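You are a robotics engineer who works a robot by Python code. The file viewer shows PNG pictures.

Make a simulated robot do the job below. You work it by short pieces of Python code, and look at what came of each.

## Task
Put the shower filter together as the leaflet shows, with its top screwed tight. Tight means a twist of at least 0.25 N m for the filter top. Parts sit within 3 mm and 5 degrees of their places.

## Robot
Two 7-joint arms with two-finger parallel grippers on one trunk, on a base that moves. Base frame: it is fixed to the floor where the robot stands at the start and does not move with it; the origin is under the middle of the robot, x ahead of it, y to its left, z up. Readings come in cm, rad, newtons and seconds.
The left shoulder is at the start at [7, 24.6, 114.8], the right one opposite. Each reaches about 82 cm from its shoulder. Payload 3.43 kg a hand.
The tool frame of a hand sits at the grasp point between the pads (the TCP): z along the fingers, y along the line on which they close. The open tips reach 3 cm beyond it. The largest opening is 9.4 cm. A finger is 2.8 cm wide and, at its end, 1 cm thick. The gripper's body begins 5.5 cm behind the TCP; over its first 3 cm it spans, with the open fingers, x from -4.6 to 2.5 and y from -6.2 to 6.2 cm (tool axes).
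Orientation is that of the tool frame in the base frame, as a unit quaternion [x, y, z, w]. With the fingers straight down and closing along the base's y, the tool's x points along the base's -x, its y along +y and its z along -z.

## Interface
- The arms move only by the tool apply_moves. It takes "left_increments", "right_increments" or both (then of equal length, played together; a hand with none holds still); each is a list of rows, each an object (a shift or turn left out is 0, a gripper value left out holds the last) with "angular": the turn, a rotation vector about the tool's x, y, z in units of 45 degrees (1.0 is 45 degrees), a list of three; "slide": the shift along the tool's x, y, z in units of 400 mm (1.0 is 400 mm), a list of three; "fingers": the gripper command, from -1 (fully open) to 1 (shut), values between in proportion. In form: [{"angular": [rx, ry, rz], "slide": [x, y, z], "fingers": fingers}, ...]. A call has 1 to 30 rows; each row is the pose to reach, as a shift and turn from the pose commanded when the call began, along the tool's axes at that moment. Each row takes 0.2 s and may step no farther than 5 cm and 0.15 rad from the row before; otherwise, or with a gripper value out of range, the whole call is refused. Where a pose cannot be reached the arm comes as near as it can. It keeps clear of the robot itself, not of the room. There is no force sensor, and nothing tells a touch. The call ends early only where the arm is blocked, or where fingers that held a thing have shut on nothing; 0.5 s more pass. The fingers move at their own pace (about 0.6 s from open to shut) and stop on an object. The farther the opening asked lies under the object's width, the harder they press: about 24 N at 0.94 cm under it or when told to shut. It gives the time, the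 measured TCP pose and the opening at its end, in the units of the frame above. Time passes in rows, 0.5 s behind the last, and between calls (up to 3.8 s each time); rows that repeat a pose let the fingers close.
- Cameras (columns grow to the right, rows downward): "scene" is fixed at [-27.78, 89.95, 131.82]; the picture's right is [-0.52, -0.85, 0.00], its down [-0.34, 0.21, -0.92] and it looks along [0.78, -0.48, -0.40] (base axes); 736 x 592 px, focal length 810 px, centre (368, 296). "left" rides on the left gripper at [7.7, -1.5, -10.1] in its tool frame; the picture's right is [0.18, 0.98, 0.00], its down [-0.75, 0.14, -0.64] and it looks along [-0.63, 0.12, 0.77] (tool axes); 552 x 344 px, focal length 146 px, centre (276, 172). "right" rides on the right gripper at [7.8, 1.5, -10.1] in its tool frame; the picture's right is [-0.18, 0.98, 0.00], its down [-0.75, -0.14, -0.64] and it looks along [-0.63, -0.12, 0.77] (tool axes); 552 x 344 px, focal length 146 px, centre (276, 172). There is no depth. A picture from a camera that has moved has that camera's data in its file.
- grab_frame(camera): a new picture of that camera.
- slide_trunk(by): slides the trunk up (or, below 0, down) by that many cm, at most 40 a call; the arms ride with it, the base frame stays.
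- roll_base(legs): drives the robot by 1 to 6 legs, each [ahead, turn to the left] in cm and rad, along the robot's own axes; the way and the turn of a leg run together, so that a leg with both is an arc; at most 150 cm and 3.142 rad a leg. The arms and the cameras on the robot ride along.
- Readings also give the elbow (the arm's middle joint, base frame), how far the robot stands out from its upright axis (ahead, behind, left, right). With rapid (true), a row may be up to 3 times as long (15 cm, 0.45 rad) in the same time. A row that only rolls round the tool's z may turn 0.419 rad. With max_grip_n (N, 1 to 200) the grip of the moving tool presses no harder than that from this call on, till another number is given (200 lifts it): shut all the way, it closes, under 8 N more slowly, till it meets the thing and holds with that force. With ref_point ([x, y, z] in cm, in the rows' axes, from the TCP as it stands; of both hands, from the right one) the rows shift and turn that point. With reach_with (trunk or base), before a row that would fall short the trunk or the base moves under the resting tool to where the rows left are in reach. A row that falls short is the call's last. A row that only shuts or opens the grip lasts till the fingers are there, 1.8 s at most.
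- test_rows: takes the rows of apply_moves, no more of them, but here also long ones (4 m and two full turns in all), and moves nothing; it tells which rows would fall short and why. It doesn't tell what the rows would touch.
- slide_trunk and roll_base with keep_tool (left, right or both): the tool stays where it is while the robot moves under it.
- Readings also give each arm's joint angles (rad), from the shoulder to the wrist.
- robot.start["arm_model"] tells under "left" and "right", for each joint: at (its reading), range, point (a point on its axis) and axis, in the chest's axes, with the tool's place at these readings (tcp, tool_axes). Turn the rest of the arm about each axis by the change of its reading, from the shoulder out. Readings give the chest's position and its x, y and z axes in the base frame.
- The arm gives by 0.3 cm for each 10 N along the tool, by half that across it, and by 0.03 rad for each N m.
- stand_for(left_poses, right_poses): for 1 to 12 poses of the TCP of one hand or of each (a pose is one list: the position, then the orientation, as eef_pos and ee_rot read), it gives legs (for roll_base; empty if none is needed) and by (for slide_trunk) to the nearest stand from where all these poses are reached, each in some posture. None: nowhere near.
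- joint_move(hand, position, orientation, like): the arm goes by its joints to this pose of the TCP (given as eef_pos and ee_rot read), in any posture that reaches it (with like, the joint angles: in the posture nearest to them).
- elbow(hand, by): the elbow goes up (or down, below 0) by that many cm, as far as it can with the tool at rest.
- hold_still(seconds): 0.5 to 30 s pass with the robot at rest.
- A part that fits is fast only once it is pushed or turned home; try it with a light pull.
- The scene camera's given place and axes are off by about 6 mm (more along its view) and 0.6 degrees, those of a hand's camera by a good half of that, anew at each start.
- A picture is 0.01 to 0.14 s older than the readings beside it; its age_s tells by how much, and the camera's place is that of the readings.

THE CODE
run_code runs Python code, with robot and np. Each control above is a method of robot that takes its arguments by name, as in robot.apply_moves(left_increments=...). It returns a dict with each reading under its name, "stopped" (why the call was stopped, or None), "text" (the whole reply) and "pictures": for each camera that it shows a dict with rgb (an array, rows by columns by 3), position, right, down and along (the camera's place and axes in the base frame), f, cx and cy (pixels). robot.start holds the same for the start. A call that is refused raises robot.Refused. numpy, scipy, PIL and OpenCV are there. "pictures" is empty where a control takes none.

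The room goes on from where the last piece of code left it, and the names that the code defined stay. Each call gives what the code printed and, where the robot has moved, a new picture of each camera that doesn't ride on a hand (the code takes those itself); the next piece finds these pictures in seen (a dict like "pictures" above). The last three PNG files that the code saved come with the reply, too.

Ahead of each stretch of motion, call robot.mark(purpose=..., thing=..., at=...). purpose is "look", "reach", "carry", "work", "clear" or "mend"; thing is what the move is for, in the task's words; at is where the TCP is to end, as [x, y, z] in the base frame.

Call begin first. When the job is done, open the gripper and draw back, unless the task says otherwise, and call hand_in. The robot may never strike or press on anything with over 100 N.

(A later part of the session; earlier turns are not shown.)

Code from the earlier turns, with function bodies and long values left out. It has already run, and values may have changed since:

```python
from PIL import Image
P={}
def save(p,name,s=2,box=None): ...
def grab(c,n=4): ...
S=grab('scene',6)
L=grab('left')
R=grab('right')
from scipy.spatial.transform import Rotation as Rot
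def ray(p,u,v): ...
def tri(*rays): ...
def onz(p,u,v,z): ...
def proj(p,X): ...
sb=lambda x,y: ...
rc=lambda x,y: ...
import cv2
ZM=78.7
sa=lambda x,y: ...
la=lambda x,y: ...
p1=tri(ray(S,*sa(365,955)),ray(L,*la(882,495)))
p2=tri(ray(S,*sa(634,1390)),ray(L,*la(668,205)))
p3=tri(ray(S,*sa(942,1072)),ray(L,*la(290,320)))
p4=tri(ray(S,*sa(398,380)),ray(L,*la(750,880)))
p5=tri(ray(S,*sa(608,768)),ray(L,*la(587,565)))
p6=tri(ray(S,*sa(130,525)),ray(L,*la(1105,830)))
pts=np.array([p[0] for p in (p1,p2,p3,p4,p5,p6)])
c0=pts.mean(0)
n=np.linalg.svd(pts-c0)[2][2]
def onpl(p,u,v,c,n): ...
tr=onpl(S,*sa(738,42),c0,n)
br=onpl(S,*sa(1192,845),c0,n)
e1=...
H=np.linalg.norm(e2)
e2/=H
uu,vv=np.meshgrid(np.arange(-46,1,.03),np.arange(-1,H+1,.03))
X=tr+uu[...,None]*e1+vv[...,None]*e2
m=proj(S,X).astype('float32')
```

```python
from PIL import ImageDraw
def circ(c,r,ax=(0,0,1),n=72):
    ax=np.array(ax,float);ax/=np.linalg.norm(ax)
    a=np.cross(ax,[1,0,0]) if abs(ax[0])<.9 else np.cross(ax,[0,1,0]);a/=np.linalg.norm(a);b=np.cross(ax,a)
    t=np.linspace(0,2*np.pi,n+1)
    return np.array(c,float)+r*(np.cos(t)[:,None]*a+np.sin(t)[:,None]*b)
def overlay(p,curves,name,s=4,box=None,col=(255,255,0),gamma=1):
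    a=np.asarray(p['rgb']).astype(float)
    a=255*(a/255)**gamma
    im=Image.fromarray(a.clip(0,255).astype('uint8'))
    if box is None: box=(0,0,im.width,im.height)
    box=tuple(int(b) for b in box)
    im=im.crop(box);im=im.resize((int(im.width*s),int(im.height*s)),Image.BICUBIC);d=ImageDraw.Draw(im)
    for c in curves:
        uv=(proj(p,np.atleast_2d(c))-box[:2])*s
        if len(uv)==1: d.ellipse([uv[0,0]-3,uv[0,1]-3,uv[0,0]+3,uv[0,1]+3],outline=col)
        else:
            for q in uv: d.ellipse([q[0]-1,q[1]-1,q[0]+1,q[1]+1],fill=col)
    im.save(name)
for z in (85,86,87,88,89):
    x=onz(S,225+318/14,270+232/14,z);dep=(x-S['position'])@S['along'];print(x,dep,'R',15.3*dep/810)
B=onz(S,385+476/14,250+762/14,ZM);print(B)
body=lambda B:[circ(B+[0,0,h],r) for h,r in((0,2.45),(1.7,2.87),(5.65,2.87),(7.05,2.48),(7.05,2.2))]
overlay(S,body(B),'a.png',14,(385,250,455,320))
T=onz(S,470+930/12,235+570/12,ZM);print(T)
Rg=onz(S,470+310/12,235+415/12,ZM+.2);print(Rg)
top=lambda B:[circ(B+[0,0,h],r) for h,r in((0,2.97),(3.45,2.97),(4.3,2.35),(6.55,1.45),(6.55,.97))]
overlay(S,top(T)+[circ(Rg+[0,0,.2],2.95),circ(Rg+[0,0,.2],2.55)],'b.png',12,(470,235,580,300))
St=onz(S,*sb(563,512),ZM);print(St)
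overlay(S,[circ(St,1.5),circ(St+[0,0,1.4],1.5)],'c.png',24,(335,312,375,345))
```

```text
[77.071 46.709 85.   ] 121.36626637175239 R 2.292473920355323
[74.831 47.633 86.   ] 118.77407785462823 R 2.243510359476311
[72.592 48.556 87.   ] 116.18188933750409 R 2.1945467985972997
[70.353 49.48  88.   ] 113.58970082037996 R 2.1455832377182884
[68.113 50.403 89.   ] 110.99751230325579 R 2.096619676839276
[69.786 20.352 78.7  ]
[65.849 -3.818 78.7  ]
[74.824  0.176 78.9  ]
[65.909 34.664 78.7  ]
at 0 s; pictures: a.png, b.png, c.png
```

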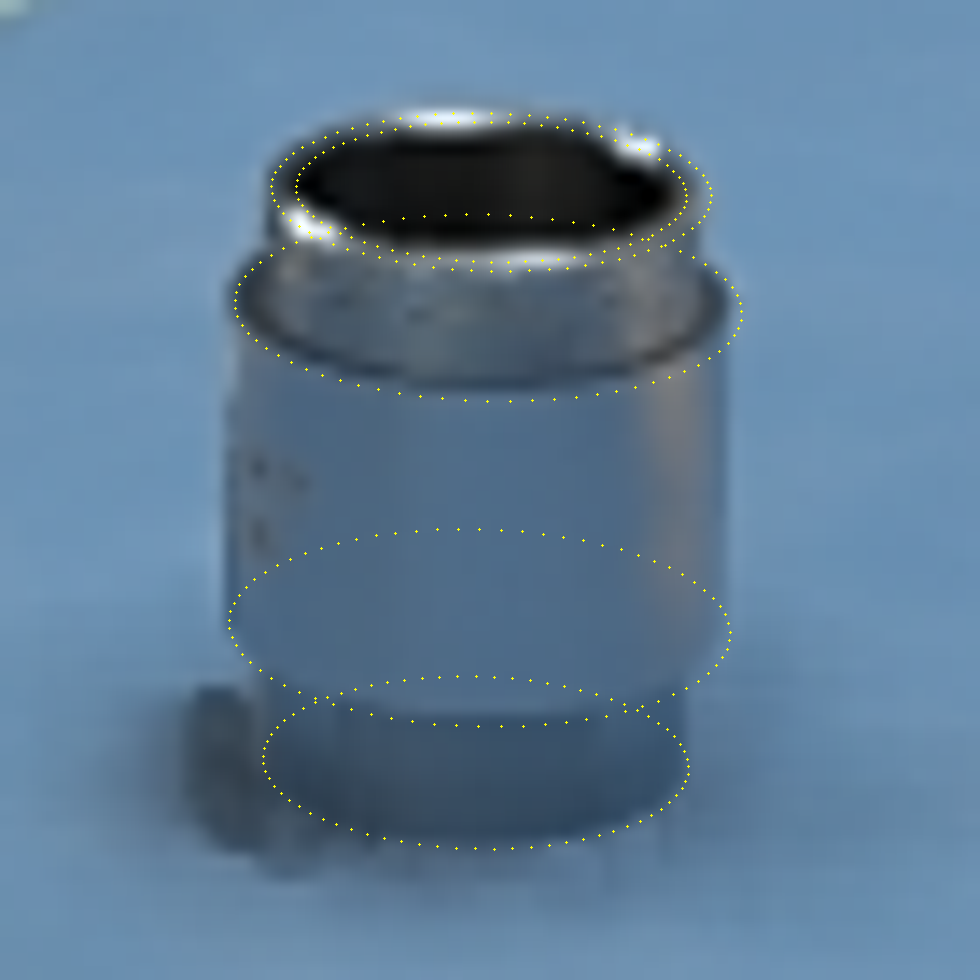

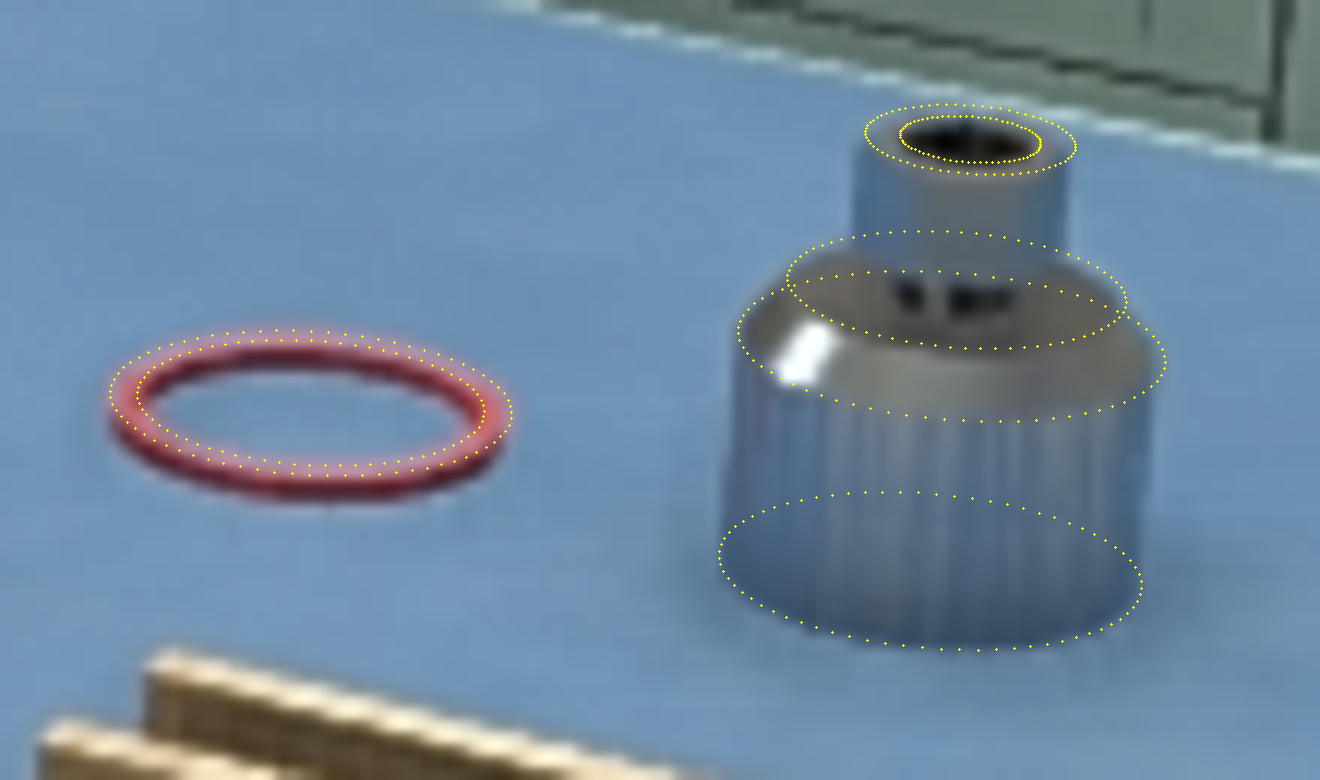

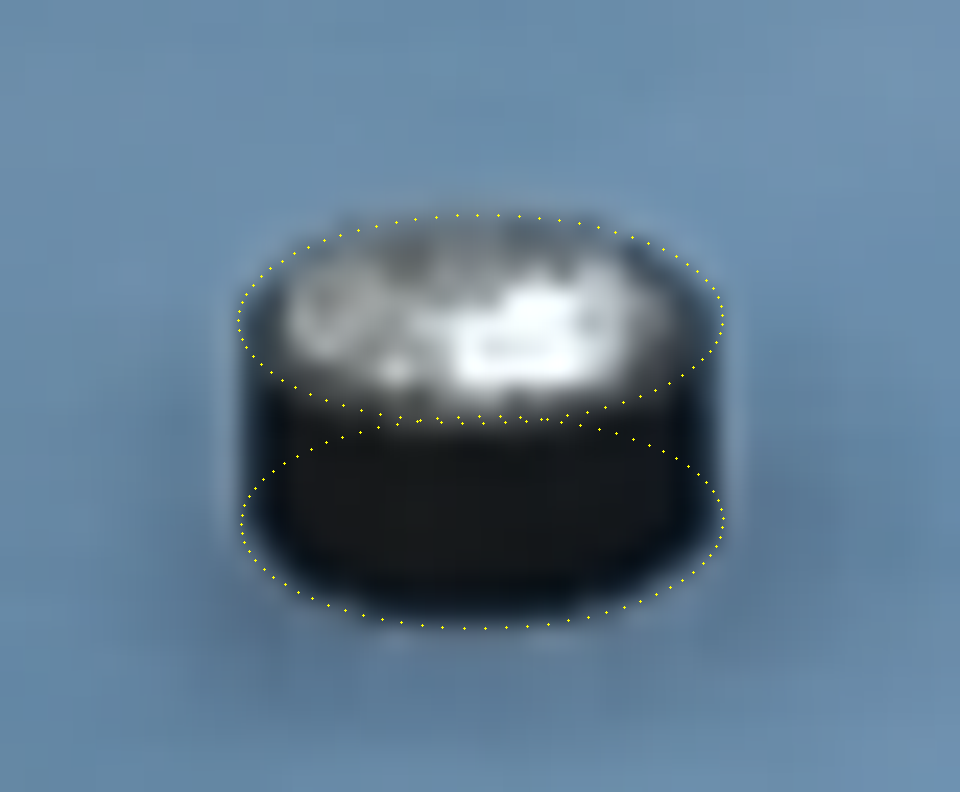

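```python
A_=np.array([.917,.398,0]);B_=np.array([-.398,.917,0])
ab=lambda x:(round(float(x@A_),1),round(float(x@B_),1),round(float(x[2]),1))
for z in (0,10,20,30):
    print('base corners',z,onz(L,655/2.5,129/2.5,z),onz(L,549/2.5,105/2.5,z),onz(L,742/2.5,50/2.5,z))
x=tri(ray(L,735/2.5,260/2.5),ray(R,1150/2.5,38/2.5));print('basket',x,ab(x[0]))
x=tri(ray(S,1148/2,1040/2),ray(R,838/2.5,210/2.5),ray(L,532/2.5,305/2.5));print('basket',x,ab(x[0]))
x=tri(ray(S,1293/2,523/2),ray(L,305/2.5,440/2.5));print('table corner',x,ab(x[0]))
for z in (90,95,100):print('crank',onz(S,490/2,386/2,z))
print('washer base',onz(S,478/2,520/2,81))
from scipy.optimize import least_squares
AM=robot.start['arm_model']
def fk(h,q,pts=False):
    m=AM[h];Rm=np.eye(3);t=np.zeros(3);Pp=[]
    for i in range(7):
        p=np.array(m['point'][i]);a=np.array(m['axis'][i]);a=a/np.linalg.norm(a)
        Pp.append(Rm@p+t)
        Ri=cv2.Rodrigues(a*(q[i]-m['at'][i]))[0]
        t=Rm@(p-Ri@p)+t;Rm=Rm@Ri
    out=(Rm@np.array(m['tcp'])+t,Rm@np.array(m['tool_axes']).T)
    return out+(np.array(Pp),) if pts else out
for h in ('left','right'): print(h,fk(h,np.zeros(7),True))
```

```text
base corners 0 [24.842  9.796  0.   ] [ 25.124 -15.659   0.   ] [ 7.749 27.153  0.   ]
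base corners 10 [24.614 10.524 10.   ] [ 24.872 -12.753  10.   ] [ 8.984 26.395 10.   ]
base corners 20 [24.386 11.252 20.   ] [24.62  -9.846 20.   ] [10.22  25.637 20.   ]
base corners 30 [24.158 11.98  30.   ] [24.368 -6.939 30.   ] [11.455 24.88  30.   ]
basket (array([44.712, 33.268, 24.083]), [0.0, 0.0]) (54.2, 12.7, 24.1)
basket (array([ 62.993, -15.483,  24.612]), [0.67, 2.34, 1.67]) (51.6, -39.3, 24.6)
table corner (array([ 67.557, -30.822,  76.67 ]), [0.13, 0.13]) (49.7, -55.2, 76.7)
crank [107.5    33.518  90.   ]
crank [91.326 40.265 95.   ]
crank [ 75.152  47.012 100.   ]
washer base [98.059 39.376 81.   ]
left (array([  6.997,  24.612, -81.398]), array([[-1., -0.,  0.],
       [-0.,  1., -0.],
       [-0., -0., -1.]]), array([[  6.99 ,  17.71 ,   0.01 ],
       [  6.99 ,  24.63 ,   0.01 ],
       [  6.991,  24.635,  -8.67 ],
       [  4.028,  24.635, -28.945],
       [  6.992,  24.63 , -39.653],
       [  7.   ,  24.627, -62.398],
       [  6.995,  24.618, -67.898]]))
right (array([  7.009, -24.625, -81.39 ]), array([[-1., -0.,  0.],
       [-0.,  1.,  0.],
       [-0.,  0., -1.]]), array([[  6.99 , -17.71 ,   0.01 ],
       [  6.99 , -24.63 ,   0.01 ],
       [  6.988, -24.628,  -8.67 ],
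       [  4.03 , -24.631, -28.944],
       [  6.994, -24.627, -39.646],
       [  7.001, -24.626, -62.39 ],
       [  7.001, -24.626, -67.89 ]]))
at 0 s; pictures: none, as the robot has not moved
```

```python
D=np.radians
def Rz(a):return Rot.from_euler('z',a).as_matrix()
def ori(az,pitch=0):
    "tool x (camera side) at azimuth az (deg) when fingers are down; pitch tips the fingers toward that azimuth"
    d=np.array([np.cos(D(az)),np.sin(D(az)),0]);up=np.array([0,0,1.]);p=D(pitch)
    z=-up*np.cos(p)+d*np.sin(p);x=d*np.cos(p)+up*np.sin(p)
    return np.stack([x,np.cross(z,x),z],1)
def ik(h,p,Rm,stand,q0,w=0.02):
    C=Rz(stand[2]);pc=C.T@(np.array(p)-[stand[0],stand[1],stand[3]]);Rc=C.T@Rm
    lo,hi=np.array(AM[h]['range']).T
    def f(q):
        t,Rr=fk(h,q)
        return np.r_[t-pc,30*cv2.Rodrigues(Rc.T@Rr)[0].ravel(),w*(q-q0)]
    s=least_squares(f,np.clip(q0,lo+.02,hi-.02),bounds=(lo+.01,hi-.01),max_nfev=60)
    return s.x,np.linalg.norm(s.fun[:6])
def simpath(h,wps,stand,q,n=5):
    C=Rz(stand[2]);o=np.array([stand[0],stand[1],stand[3]])
    t,R0=fk(h,q);p0=C@t+o;R0=C@R0
    for nm,p,Rm in wps:
        rv=Rot.from_matrix(R0.T@Rm).as_rotvec();em=0
        for s in np.linspace(0,1,n+1)[1:]:
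            q,e=ik(h,p0+(np.array(p)-p0)*s,R0@Rot.from_rotvec(rv*s).as_matrix(),stand,q);em=max(em,e)
        Pp=fk(h,q,True)[2]
        print(f'{h} {nm:10s} err {e:.2f} max {em:.2f}',q.round(2),'elbow',(C@Pp[3]+o).round(0))
        p0,R0=np.array(p,float),Rm
    return q
qL=np.array(robot.start['left_joint angles']);qR=np.array(robot.start['right_joint angles'])
for stand in [(19.7,3.0,.3,114.7),(19.7,3.0,.3,108)]:
    hd=np.degrees(stand[2])
    simpath('left',[('above',(69,47,98),ori(-70)),('cart',(71,49,86),ori(-70)),('lift',(68,44,100),ori(-70)),('hand',(60,18,102),ori(-73,90)),('abv',(66,34.7,92),ori(-60)),('strainer',(66,34.7,82.4),ori(-60)),('place',(70,20.3,91),ori(-60)),('hold',(70,20.3,82.3),ori(-40,62))],stand,qL)
    simpath('right',[('hand',(61,10,102),ori(197)@Rot.from_euler('x',-90,degrees=True).as_matrix()),('ins',(70,20.3,97),ori(230)),('ring',(75,0,81.8),ori(230)),('ringp',(70,20.3,87.5),ori(230)),('top',(66,-3.8,82),ori(260)),('topp',(70,20.3,90),ori(260)),('t1',(70,20.3,90),ori(140)),('t2',(70,20.3,90),ori(20))],stand,qR)
print(ori(197)@Rot.from_euler('x',-90,degrees=True).as_matrix())
```

```text
left above      err 0.00 max 0.00 [ 2.28  0.33  0.32  1.31 -0.17 -1.27  2.2 ] elbow [ 38.  43. 131.]
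left cart       err 0.00 max 0.00 [ 1.95  0.27  0.28  1.08 -0.16 -1.1   2.06] elbow [ 43.  43. 123.]
left lift       err 0.00 max 0.00 [ 2.37  0.29  0.31  1.41 -0.14 -1.26  2.25] elbow [ 37.  42. 133.]
left hand       err 0.00 max 0.00 [ 1.78  0.93  0.95  2.02  0.8  -0.77  0.96] elbow [ 31.  55. 117.]
left abv        err 0.00 max 0.00 [ 2.29  0.21  0.41  1.62 -0.35 -0.98  2.62] elbow [ 40.  40. 131.]
left strainer   err 0.00 max 0.00 [ 2.06  0.16  0.38  1.53 -0.47 -0.8   2.61] elbow [ 44.  40. 126.]
left place      err 0.00 max 0.00 [ 2.16 -0.1   0.58  1.39 -0.26 -1.06  2.86] elbow [ 45.  32. 129.]
left hold       err 0.00 max 0.00 [ 1.72  0.45  0.66  1.75 -1.14  0.47  2.63] elbow [ 42.  47. 116.]
right hand       err 0.00 max 0.00 [ 2.23  0.68  0.38  2.09  1.37 -1.14 -0.82] elbow [ 58. -29. 127.]
right ins        err 0.00 max 0.00 [ 2.16 -0.05  0.78  1.31 -0.31 -1.3   0.67] elbow [ 57.  -8. 129.]
right ring       err 0.00 max 0.00 [ 2.    0.4   0.54  1.62 -0.82 -0.9   0.45] elbow [ 61. -20. 124.]
right ringp      err 0.00 max 0.00 [ 1.86  0.01  0.9   1.27 -0.68 -1.25  0.79] elbow [ 60.  -8. 121.]
right top        err 0.00 max 0.00 [ 1.92  0.8   0.75  2.03 -1.28 -1.13  0.35] elbow [ 60. -31. 120.]
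right topp       err 0.00 max 0.00 [ 1.76  0.12  1.14  1.29 -0.84 -1.47  0.42] elbow [ 61. -11. 119.]
right t1         err 0.00 max 0.00 [ 2.17 -0.3   0.45  1.29  0.01 -1.03  1.94] elbow [ 54.  -2. 128.]
right t2         err 10.09 max 10.09 [ 2.38 -0.39  0.19  1.68  0.85 -0.61  2.99] elbow [ 50.  -1. 132.]
left above      err 0.00 max 0.00 [ 2.4   0.24  0.22  1.26  0.05 -1.4   2.16] elbow [ 38.  41. 127.]
left cart       err 0.00 max 0.00 [ 2.12  0.2   0.15  1.14  0.05 -1.18  2.01] elbow [ 42.  41. 120.]
left lift       err 0.00 max 0.00 [ 2.49  0.21  0.24  1.35  0.06 -1.41  2.22] elbow [ 36.  40. 129.]
left hand       err 0.00 max 0.00 [ 2.09  0.91  0.81  2.09  0.94 -0.79  1.03] elbow [ 30.  54. 116.]
left abv        err 0.00 max 0.00 [ 2.42  0.23  0.43  1.62 -0.24 -1.14  2.64] elbow [ 37.  40. 128.]
left strainer   err 0.00 max 0.00 [ 2.24  0.17  0.38  1.6  -0.34 -0.9   2.58] elbow [ 41.  39. 124.]
left place      err 0.00 max 0.00 [ 2.26 -0.03  0.67  1.4  -0.23 -1.23  2.92] elbow [ 43.  33. 125.]
left hold       err 0.00 max 0.00 [ 1.96  0.45  0.6   1.88 -1.06  0.44  2.7 ] elbow [ 40.  47. 116.]
right hand       err 0.00 max 0.00 [ 2.47  0.68  0.33  2.16  1.41 -1.15 -0.68] elbow [ 55. -30. 124.]
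right ins        err 0.00 max 0.00 [ 2.24 -0.01  0.85  1.28 -0.24 -1.48  0.73] elbow [ 56.  -9. 124.]
right ring       err 0.00 max 0.00 [ 2.11  0.52  0.64  1.7  -0.79 -1.1   0.53] elbow [ 60. -24. 119.]
right ringp      err 0.00 max 0.00 [ 1.96  0.06  0.99  1.31 -0.61 -1.4   0.85] elbow [ 60. -10. 118.]
right top        err 0.00 max 0.00 [ 2.01  0.9   0.87  2.11 -1.12 -1.35  0.38] elbow [ 58. -33. 115.]
right topp       err 0.00 max 0.00 [ 1.84  0.15  1.23  1.31 -0.74 -1.63  0.47] elbow [ 61. -12. 115.]
right t1         err 0.00 max 0.00 [ 2.32 -0.28  0.47  1.31  0.13 -1.17  1.94] elbow [ 52.  -3. 125.]
right t2         err 11.16 max 11.16 [ 2.55 -0.39  0.19  1.74  0.91 -0.72  2.99] elbow [ 47.  -2. 128.]
[[-0.956 -0.    -0.292]
 [-0.292  0.     0.956]
 [ 0.     1.    -0.   ]]
at 0 s; pictures: none, as the robot has not moved
```

```python
robot.mark(purpose='reach',thing='shower filter parts on the mat',at=[42.6,30.7,106.8])
st=robot.roll_base(legs=[[20,0.3]]);print(st['text'])
S0,L0,R0=S,L,R
S1=grab('scene');L1=grab('left');R1=grab('right')
save(L1,'l.png',2.5);save(R1,'r.png',2.5)
```

```text
time_s: 2.3
left_eef_pos: [42.71, 30.31, 106.85]
left_ee_rot: [-0.146, 0.989, 0.0, 0.001]
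left_grip_width: 9.43
left_joint angles: [2.813, 1.075, 0.778, 2.491, -0.454, -1.712, 1.672]
left_elbow: [18.97, 53.84, 128.79]
right_eef_pos: [79.95, -27.19, 103.09]
right_ee_rot: [-0.146, 0.989, 0.0, 0.0]
right_grip_width: 9.44
right_joint angles: [2.564, 0.093, -0.539, 1.6, 0.579, -1.183, -0.319]
right_elbow: [51.63, -17.6, 137.51]
trunk travel left (down, up): [-72.8, 11.2]
robot x, y, heading: [19.64, 2.85, 0.295]
stands out: [54.2, 27.2, 56.3, 52.4]
chest position: [19.59, 2.77, 114.85]
chest axes: [[0.9575, 0.2885, 0.0007], [-0.2885, 0.9575, 0.0003], [-0.0006, -0.0005, 1.0]]
at 2 s; pictures: scene, l.png, r.png
```

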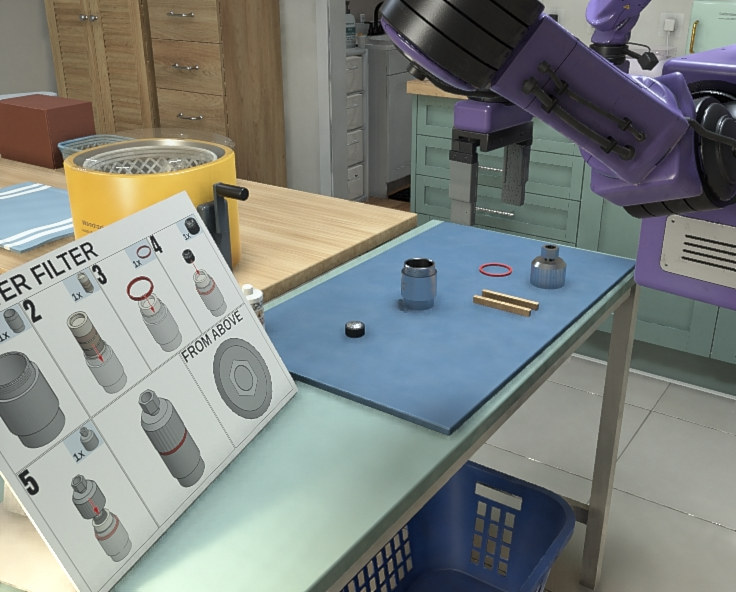

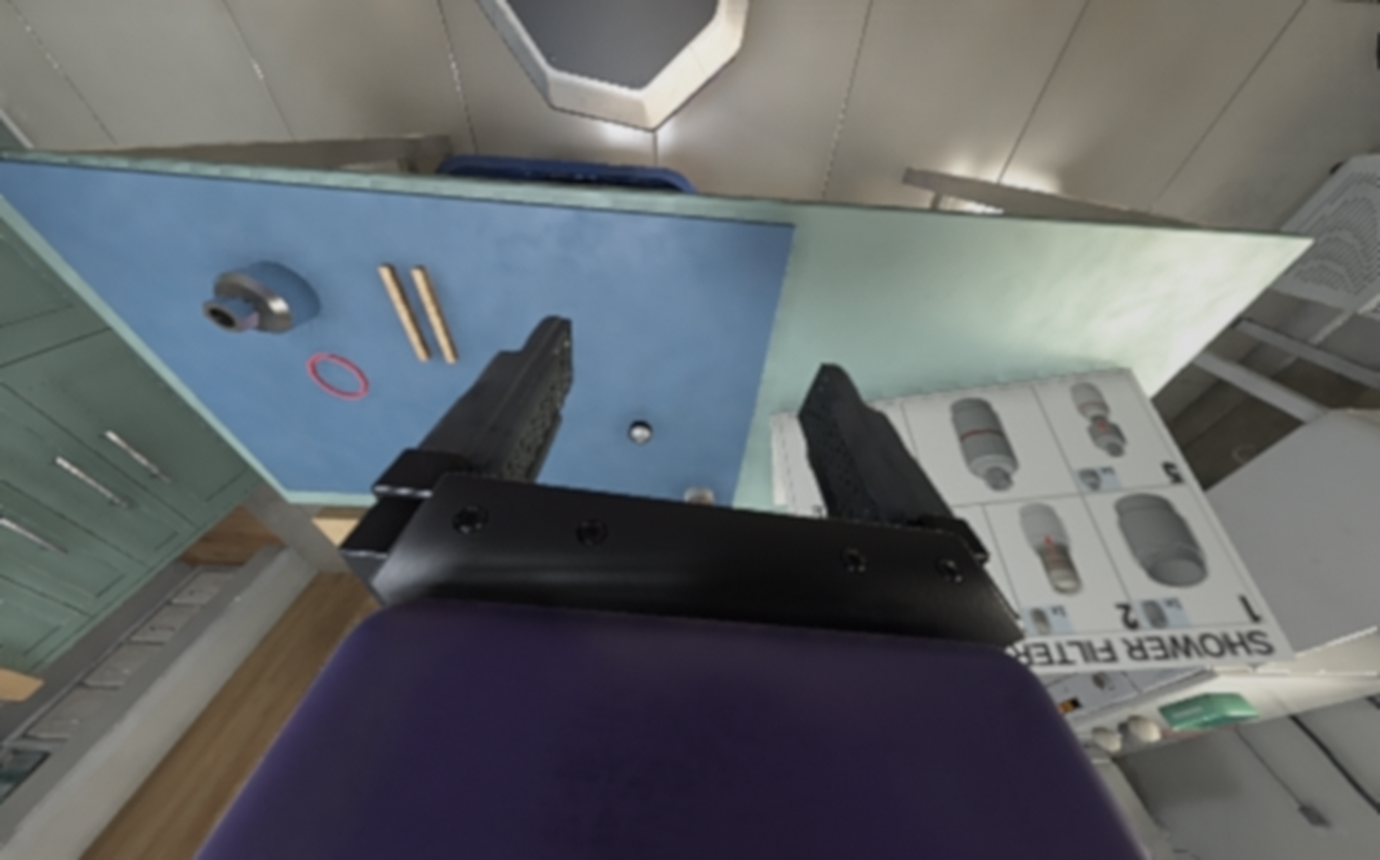

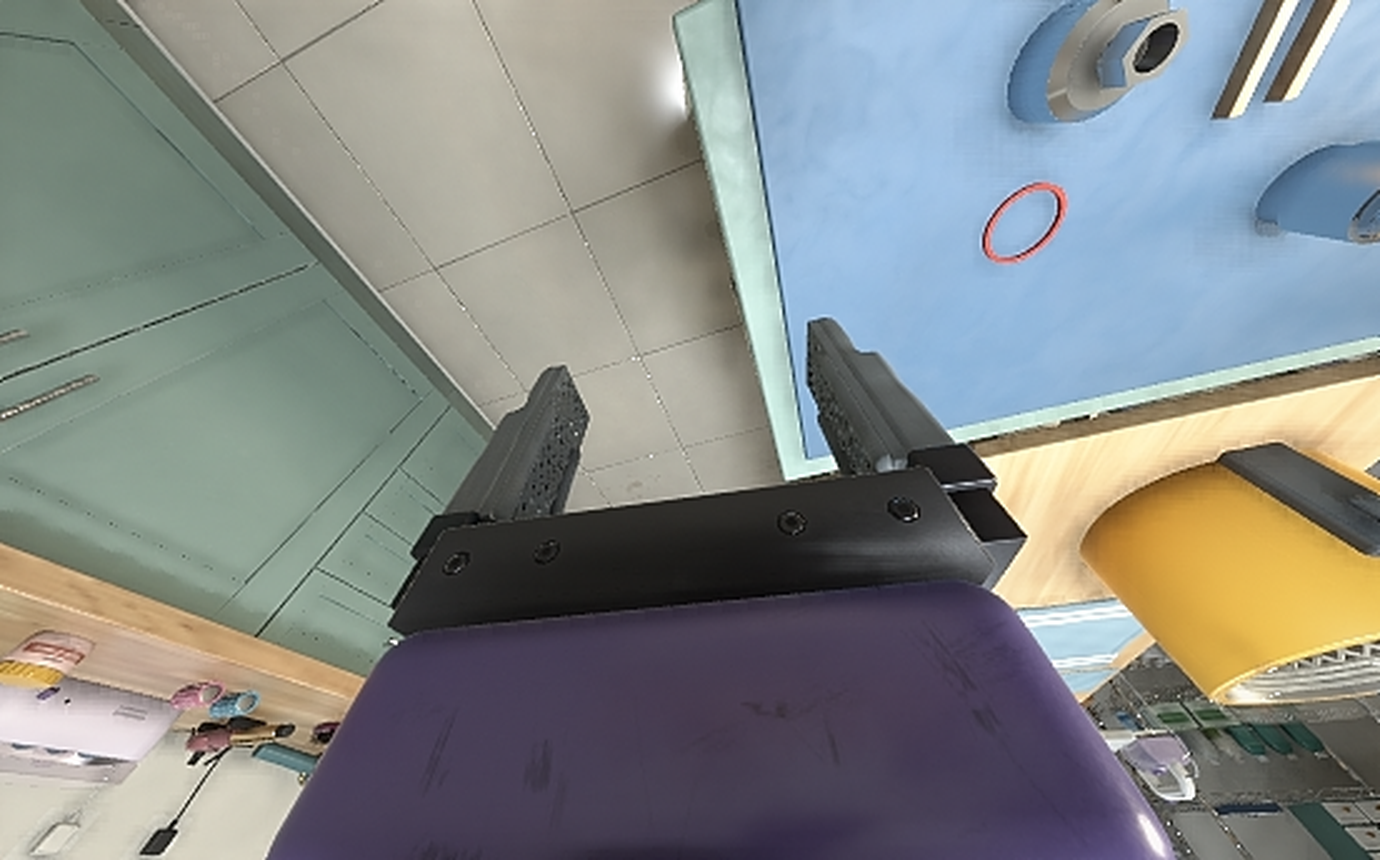

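```python
print(onz(L1,700/2.5,487/2.5,ZM), 'leaflet corner',onz(L1,773/2.5,414/2.5,78.1))
print('ring',tri(ray(S,*sb(1196,223)),ray(R0,*rc(352,718)),ray(R1,1025/2.5,222.5/2.5),ray(L1,338/2.5,376/2.5)))
print('hex',tri(ray(S,*sb(1440,121)),ray(R0,*rc(558,632)),ray(R1,1157/2.5,47/2.5),ray(L1,222/2.5,317/2.5)))
print('washer',onz(R1,1081/2.5,545/2.5,81),onz(R1,1275/2.5,445/2.5,81))
CMD={h:[np.array(st[h+'_eef_pos'],float),Rot.from_quat(st[h+'_ee_rot']).as_matrix(),9.43] for h in('left','right')}
def meas(h,s=None):
    s=s or st
    return np.array(s[h+'_eef_pos'],float),Rot.from_quat(s[h+'_ee_rot']).as_matrix()
fing=lambda w:float(np.clip(1-2*w/9.43,-1,1))
def dense(h,wps,blend):
    p0,R0,_=CMD[h];ps=[p0];Rs=[R0]
    for p,Rm in wps:
        ps.append(np.array(p,float));Rs.append(Rs[-1] if Rm is None else Rm)
    from scipy.spatial.transform import Slerp
    seg=[max(np.linalg.norm(ps[i+1]-ps[i]),28*Rot.from_matrix(Rs[i].T@Rs[i+1]).magnitude(),1e-3) for i in range(len(wps))]
    k=np.r_[0,np.cumsum(seg)];s=np.linspace(0,k[-1],401);sl=Slerp(k,Rot.from_matrix(Rs));ps=np.array(ps)
    Pd=np.stack([np.interp(s,k,ps[:,j]) for j in range(3)],1);Q=sl(np.clip(s,0,k[-1])).as_quat()
    for i in range(1,401):
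        if Q[i]@Q[i-1]<0:Q[i]*=-1
    if len(wps)>1 and blend>0:
        m=int(blend/k[-1]*400);P2=Pd.copy();Q2=Q.copy()
        for i in range(401):
            w=min(m,i,400-i);P2[i]=Pd[i-w:i+w+1].mean(0);Q2[i]=Q[i-w:i+w+1].mean(0)
        Pd,Q=P2,Q2
    return Pd,Q
def plan(left=None,right=None,gl=None,gr=None,v=3.5,w=.125,n=None,blend=3,gspan=(0,1)):
    Ds={h:dense(h,x,blend) for h,x in(('left',left),('right',right)) if x}
    t=np.linspace(0,1,401);vel=np.clip(np.minimum(t,1-t)/.2+.15,0,1);prof=np.r_[0,np.cumsum(vel[1:])];pk=400/prof[-1];prof/=prof[-1]
    if n is None:
        n=2
        for Pd,Q in Ds.values():
            r=Rot.from_quat(Q)
            n=max(n,int(np.ceil(pk*400*max(np.linalg.norm(np.diff(Pd,axis=0),axis=1).max()/v,(r[:-1].inv()*r[1:]).magnitude().max()/w))))
    ss=np.interp(np.arange(1,n+1)/n,t,prof);kw={};end={}
    for h,(Pd,Q) in Ds.items():
        p0,R0,g0=CMD[h];g=gl if h=='left' else gr;rows=[]
        for s in ss:
            p=np.array([np.interp(s,t,Pd[:,j]) for j in range(3)]);Rm=Rot.from_quat([np.interp(s,t,Q[:,j]) for j in range(4)]).as_matrix()
            row={'slide':(R0.T@(p-p0)/40).tolist(),'angular':(Rot.from_matrix(R0.T@Rm).as_rotvec()/(np.pi/4)).tolist()}
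            if g is not None and s>=gspan[0]: row['fingers']=fing(g)
            rows.append(row)
        kw[h+'_increments']=rows;end[h]=[p,Rm,g0 if g is None else g]
    return kw,end
LOG=[]
def report(hs=('left','right')):
    print('t',st['time_s'],'stopped',st['stopped'],'chest',st['chest position'])
    for h in hs:
        p,Rm=meas(h);print(h,'pos',p,'d',p-CMD[h][0],'drot(base)',Rot.from_matrix(Rm@CMD[h][1].T).as_rotvec(),'w',st[h+'_grip_width'],'q',st[h+'_joint angles'],'elbow',st[h+'_elbow'])
def go(extra={},**k):
    global st
    kw,end=plan(**k)
    st=robot.apply_moves(**kw,**extra);CMD.update(end);LOG.append((st,{h:list(CMD[h]) for h in CMD}))
    print('rows',len(list(kw.values())[0]));report(end.keys())
    if st['stopped']:print(st['text'])
def test(**k):
    kw,end=plan(**k);print(len(list(kw.values())[0]),robot.test_rows(**kw)['text'])
def grip(h,w,force=None):
    global st
    st=robot.apply_moves(**{h+'_increments':[{'fingers':fing(w)}]},**({} if force is None else {'max_grip_n':force}));CMD[h][2]=w;report([h])
test(left=[((68,43,100),ori(-70))])
```

```text
[73.606 48.256 78.7  ] leaflet corner [56.866 50.231 78.1  ]
ring (array([75.286,  0.117, 79.092]), [0.4, 0.14, 0.06, 0.36])
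hex (array([66.317, -3.87 , 85.437]), [0.38, 0.17, 0.06, 0.27])
washer [115.484  37.715  81.   ] [93.718 44.055 81.   ]
16 every row is in reach
at 2 s; pictures: scene
```

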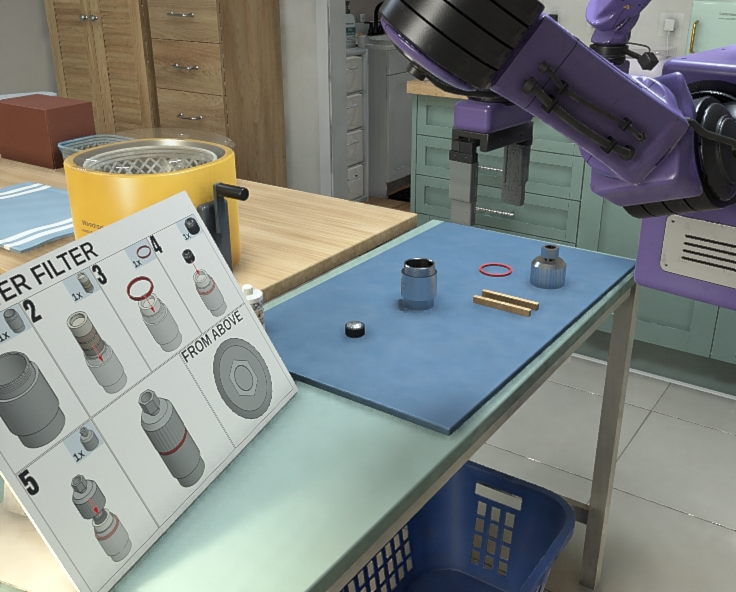

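```python
stand=(19.6,2.8,.293,114.8)
for az,pt in((-90,0),(-105,-12)):
    Rm=ori(az,pt);g=np.array([75.2,48.3,85.5])
    test(left=[(g-10*Rm[:,2],Rm),(g,Rm)])
    simpath('left',[('pre',g-10*Rm[:,2],Rm),('g',g,Rm)],stand,qL)
```

```text
17 every row is in reach
left pre        err 0.00 max 0.00 [ 1.93  0.33  0.63  0.84 -0.29 -1.51  1.93] elbow [ 43.  44. 122.]
left g          err 0.00 max 0.00 [ 1.72  0.29  0.61  0.74 -0.35 -1.34  1.83] elbow [ 44.  43. 117.]
16 every row is in reach
left pre        err 0.00 max 0.00 [ 2.06  0.29  0.53  1.11 -0.53 -1.3   1.83] elbow [ 42.  42. 126.]
left g          err 0.00 max 0.00 [ 1.83  0.24  0.47  0.95 -0.55 -1.13  1.72] elbow [ 45.  42. 120.]
at 2 s; pictures: scene
```

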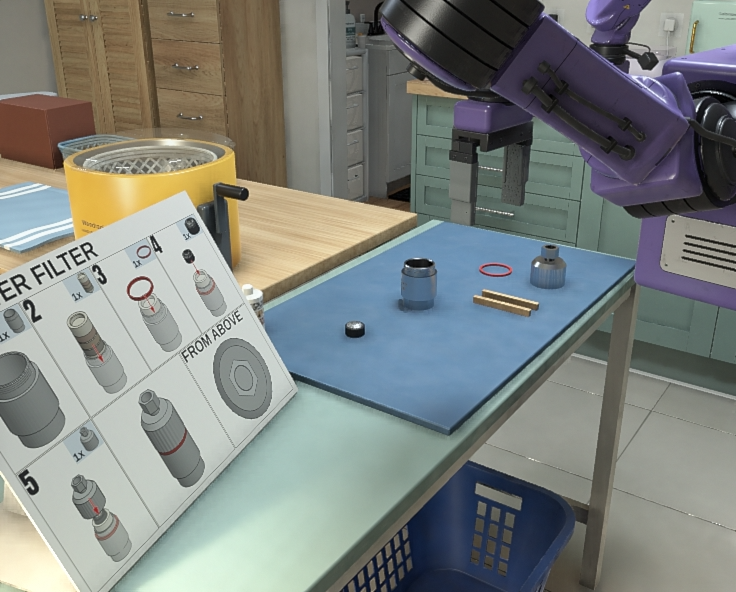

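```python
RG=ori(-100,-10);g=np.array([75.2,48.3,85.5])
robot.mark(purpose='reach',thing='filter cartridge',at=g.tolist())
go(left=[(g-9*RG[:,2]+[-1,-1,0],RG)])
S2=grab('scene');L2=grab('left')
save(L2,'l.png',2.5)
```

```text
rows 13
t 5.4 stopped None chest [19.72, 2.83, 114.86]
left pos [74.   45.83 94.17] d [ 0.071  0.069 -0.193] drot(base) [-0.002  0.002  0.004] w 9.43 q [1.984, 0.38, 0.703, 1.126, -0.658, -1.396, 2.0] elbow [41.82, 44.96, 123.66]
at 5 s; pictures: scene, l.png
```

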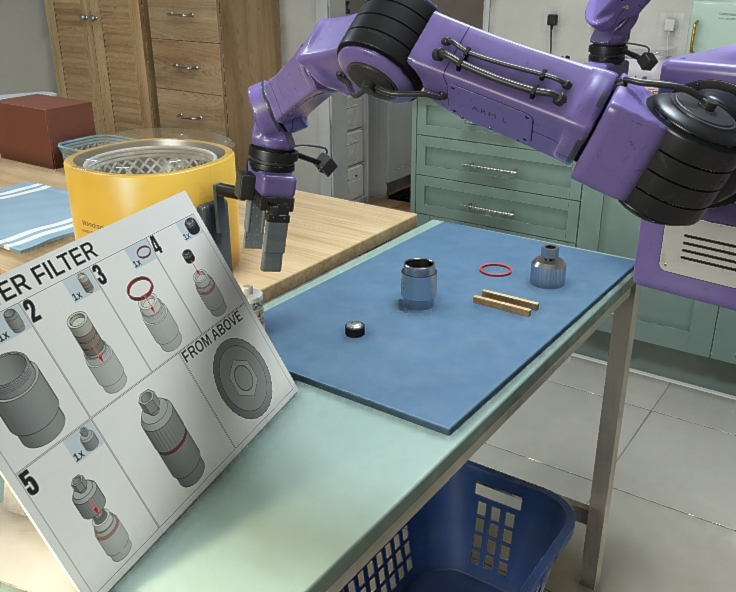

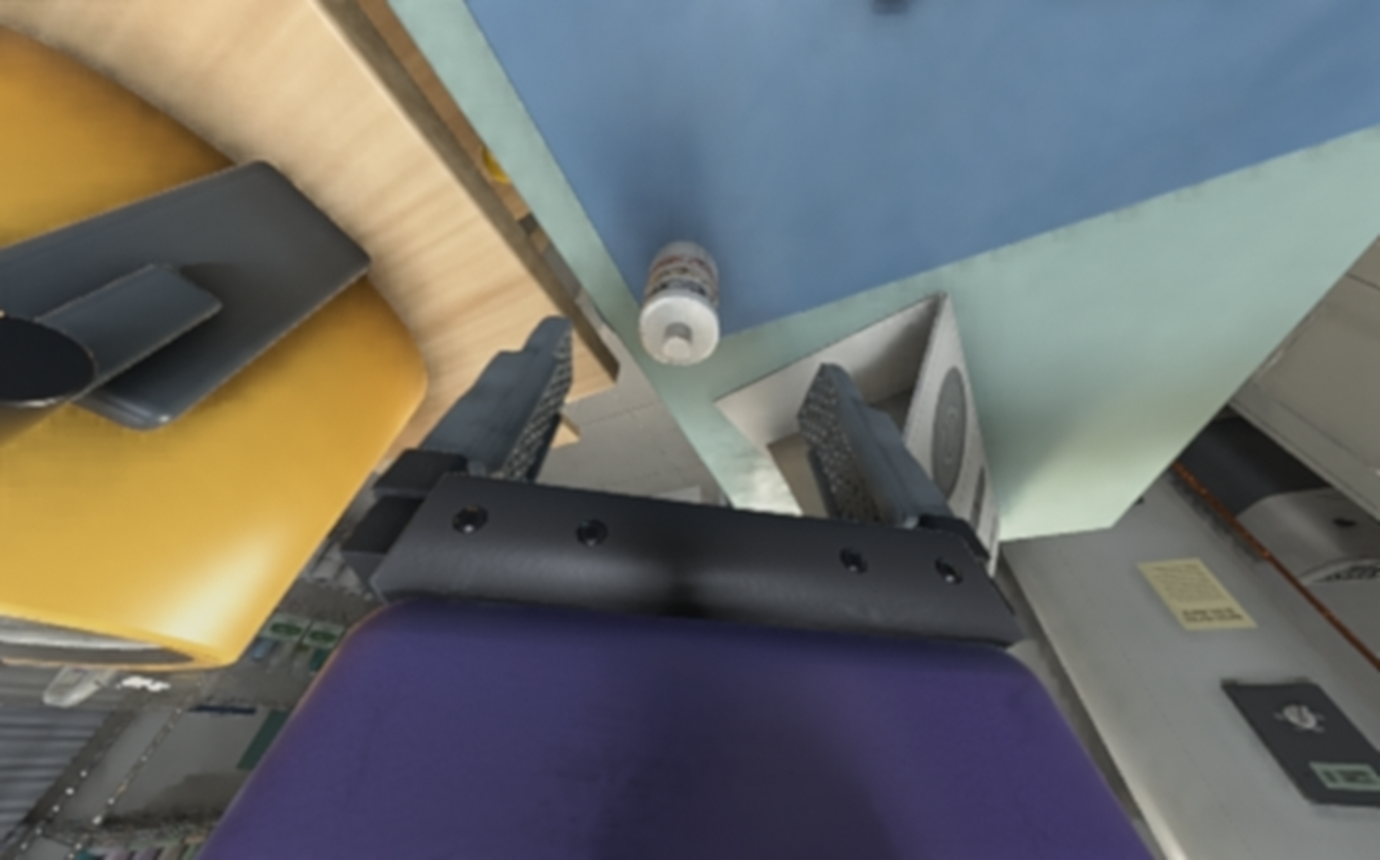

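```python
c=tri(ray(S,225+318/14,270+232/14),ray(L2,677/2.5,349/2.5));print('nipple top',c)
print('cap centre',tri(ray(S,225+322/14,270+335/14),ray(L2,679.5/2.5,330/2.5)))
print('crank end',tri(ray(S,490/2,386/2),ray(L2,30/2.5,358/2.5)))
print('base front',onz(L2,686/2.5,241/2.5,ZM))
print('strainer edge',onz(L2,890/2.5,12/2.5,80))
C0=c[0].copy();C0[2]=ZM
cart=lambda C:[circ(C+[0,0,h],r) for h,r in((0,2.15),(6.6,2.15),(7.6,.75))]
overlay(L2,cart(C0),'a.png',12,(240,85,305,155))
overlay(S,cart(C0),'b.png',14,(225,270,285,340))
def fingers(h,s=None,w=None):
    s=s or st;p,Rm=meas(h,s);w=s[h+'_grip_width'] if w is None else w;out=[]
    for sg in(-1,1):
        cs=np.array([[1.4,sg*w/2,3],[-1.4,sg*w/2,3],[-1.4,sg*(w/2+1),3],[1.4,sg*(w/2+1),3],[1.4,sg*w/2,3],[1.4,sg*w/2,-2]])
        out.append(np.concatenate([np.linspace(cs[i],cs[i+1],12) for i in range(5)])@Rm.T+p)
    return out
overlay(S2,fingers('left'),'c.png',10,(225,190,315,300))
st2=st
```

```text
nipple top (array([74.557, 48.227, 86.544]), [0.55, 0.55])
cap centre (array([74.576, 48.111, 85.229]), [0.38, 0.38])
crank end (array([88.17 , 41.693, 96.42 ]), [0.43, 0.43])
base front [74.664 46.388 78.7  ]
strainer edge [66.374 36.739 80.   ]
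at 5 s; pictures: a.png, b.png, c.png
```

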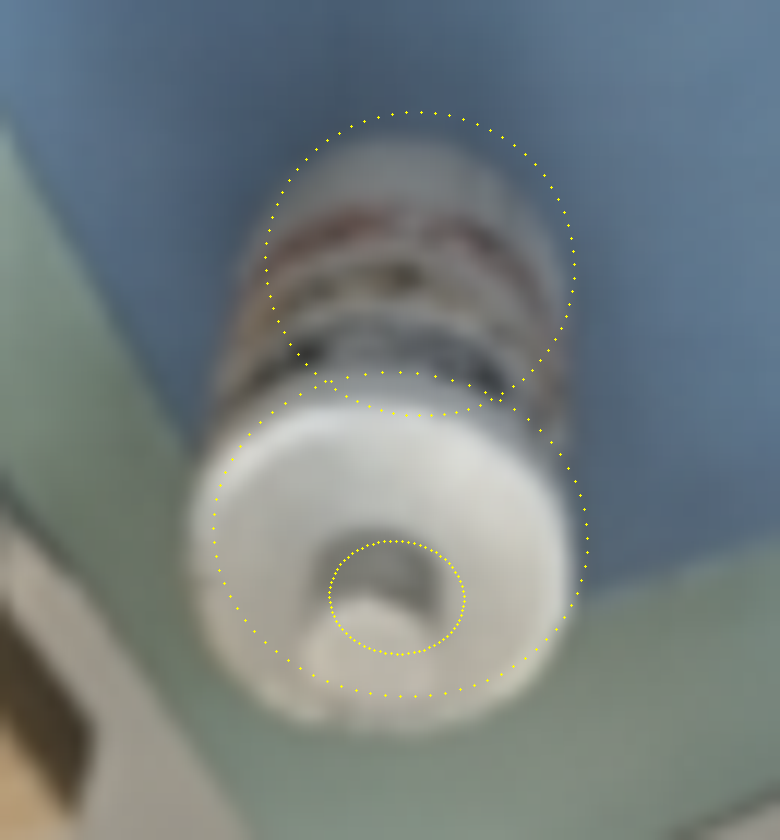

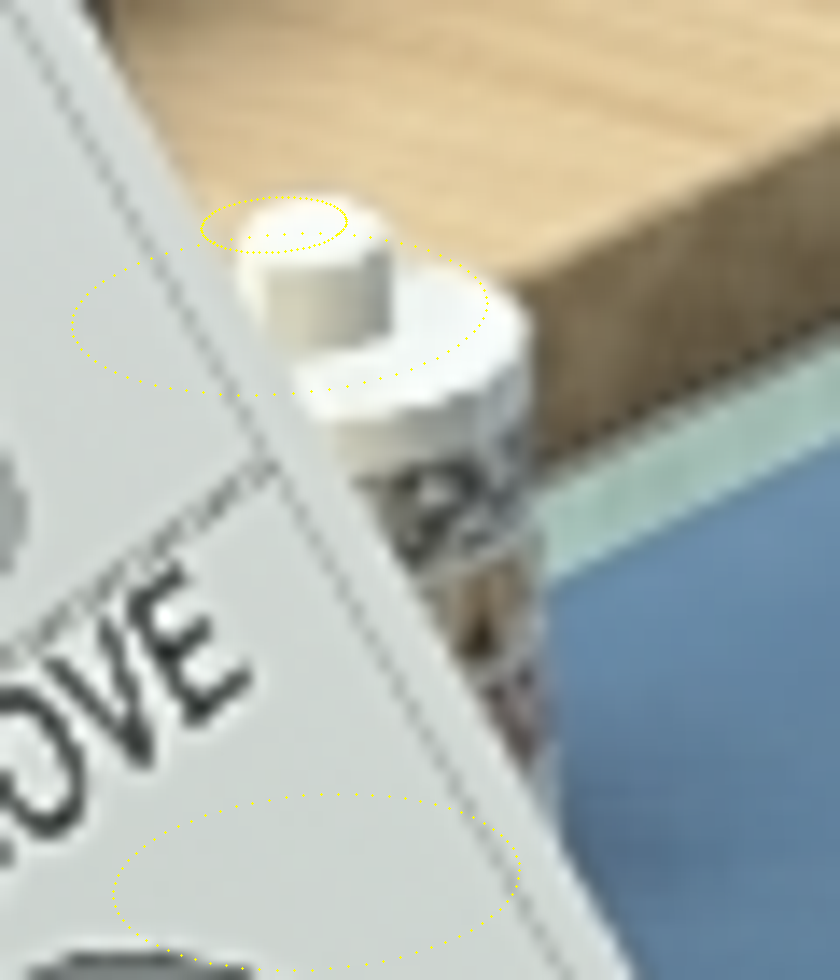

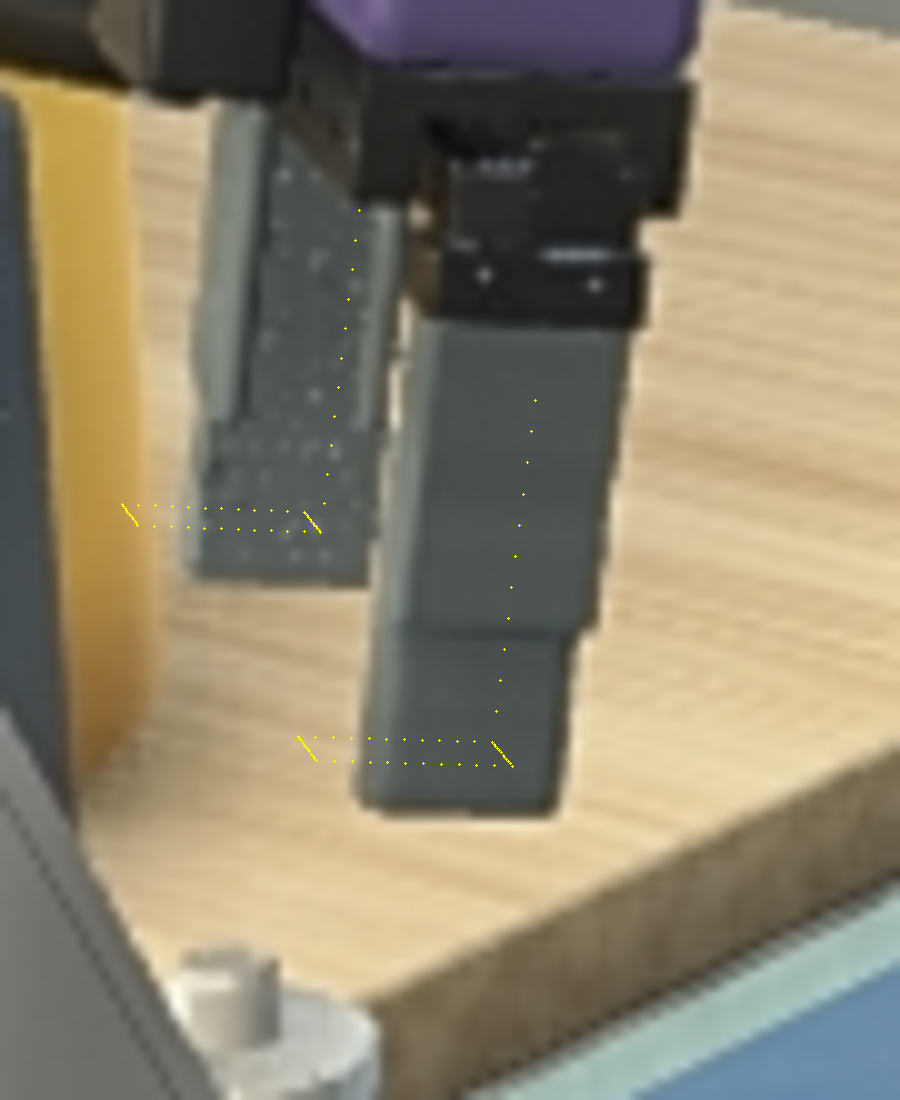

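```python
st0=robot.start
st1={'left_eef_pos':[42.71,30.31,106.85],'left_ee_rot':[-0.146,0.989,0.0,0.001],'left_grip_width':9.43,'right_eef_pos':[79.95,-27.19,103.09],'right_ee_rot':[-0.146,0.989,0,0],'right_grip_width':9.44}
overlay(S0,fingers('left',st0),'a.png',10,(580,170,700,250))
overlay(S1,fingers('left',st1),'b.png',10,(430,160,550,240))
overlay(L2,fingers('left',st2),'c1.png',10,(200,115,360,185),gamma=.7)
overlay(R0,fingers('right',st0),'c2.png',10,(200,115,360,185),gamma=.7)
def stack(fs,name,hor=False):
    ims=[Image.open(f) for f in fs]
    W=sum(i.width for i in ims) if hor else max(i.width for i in ims);Hh=max(i.height for i in ims) if hor else sum(i.height for i in ims)
    o=Image.new('RGB',(W,Hh));k=0
    for i in ims:
        o.paste(i,(k,0) if hor else (0,k));k+=i.width if hor else i.height
    import os
    for f in fs:os.remove(f)
    o.save(name)
stack(['c1.png','c2.png'],'c.png')
```

```text
at 5 s; pictures: a.png, b.png, c.png
```

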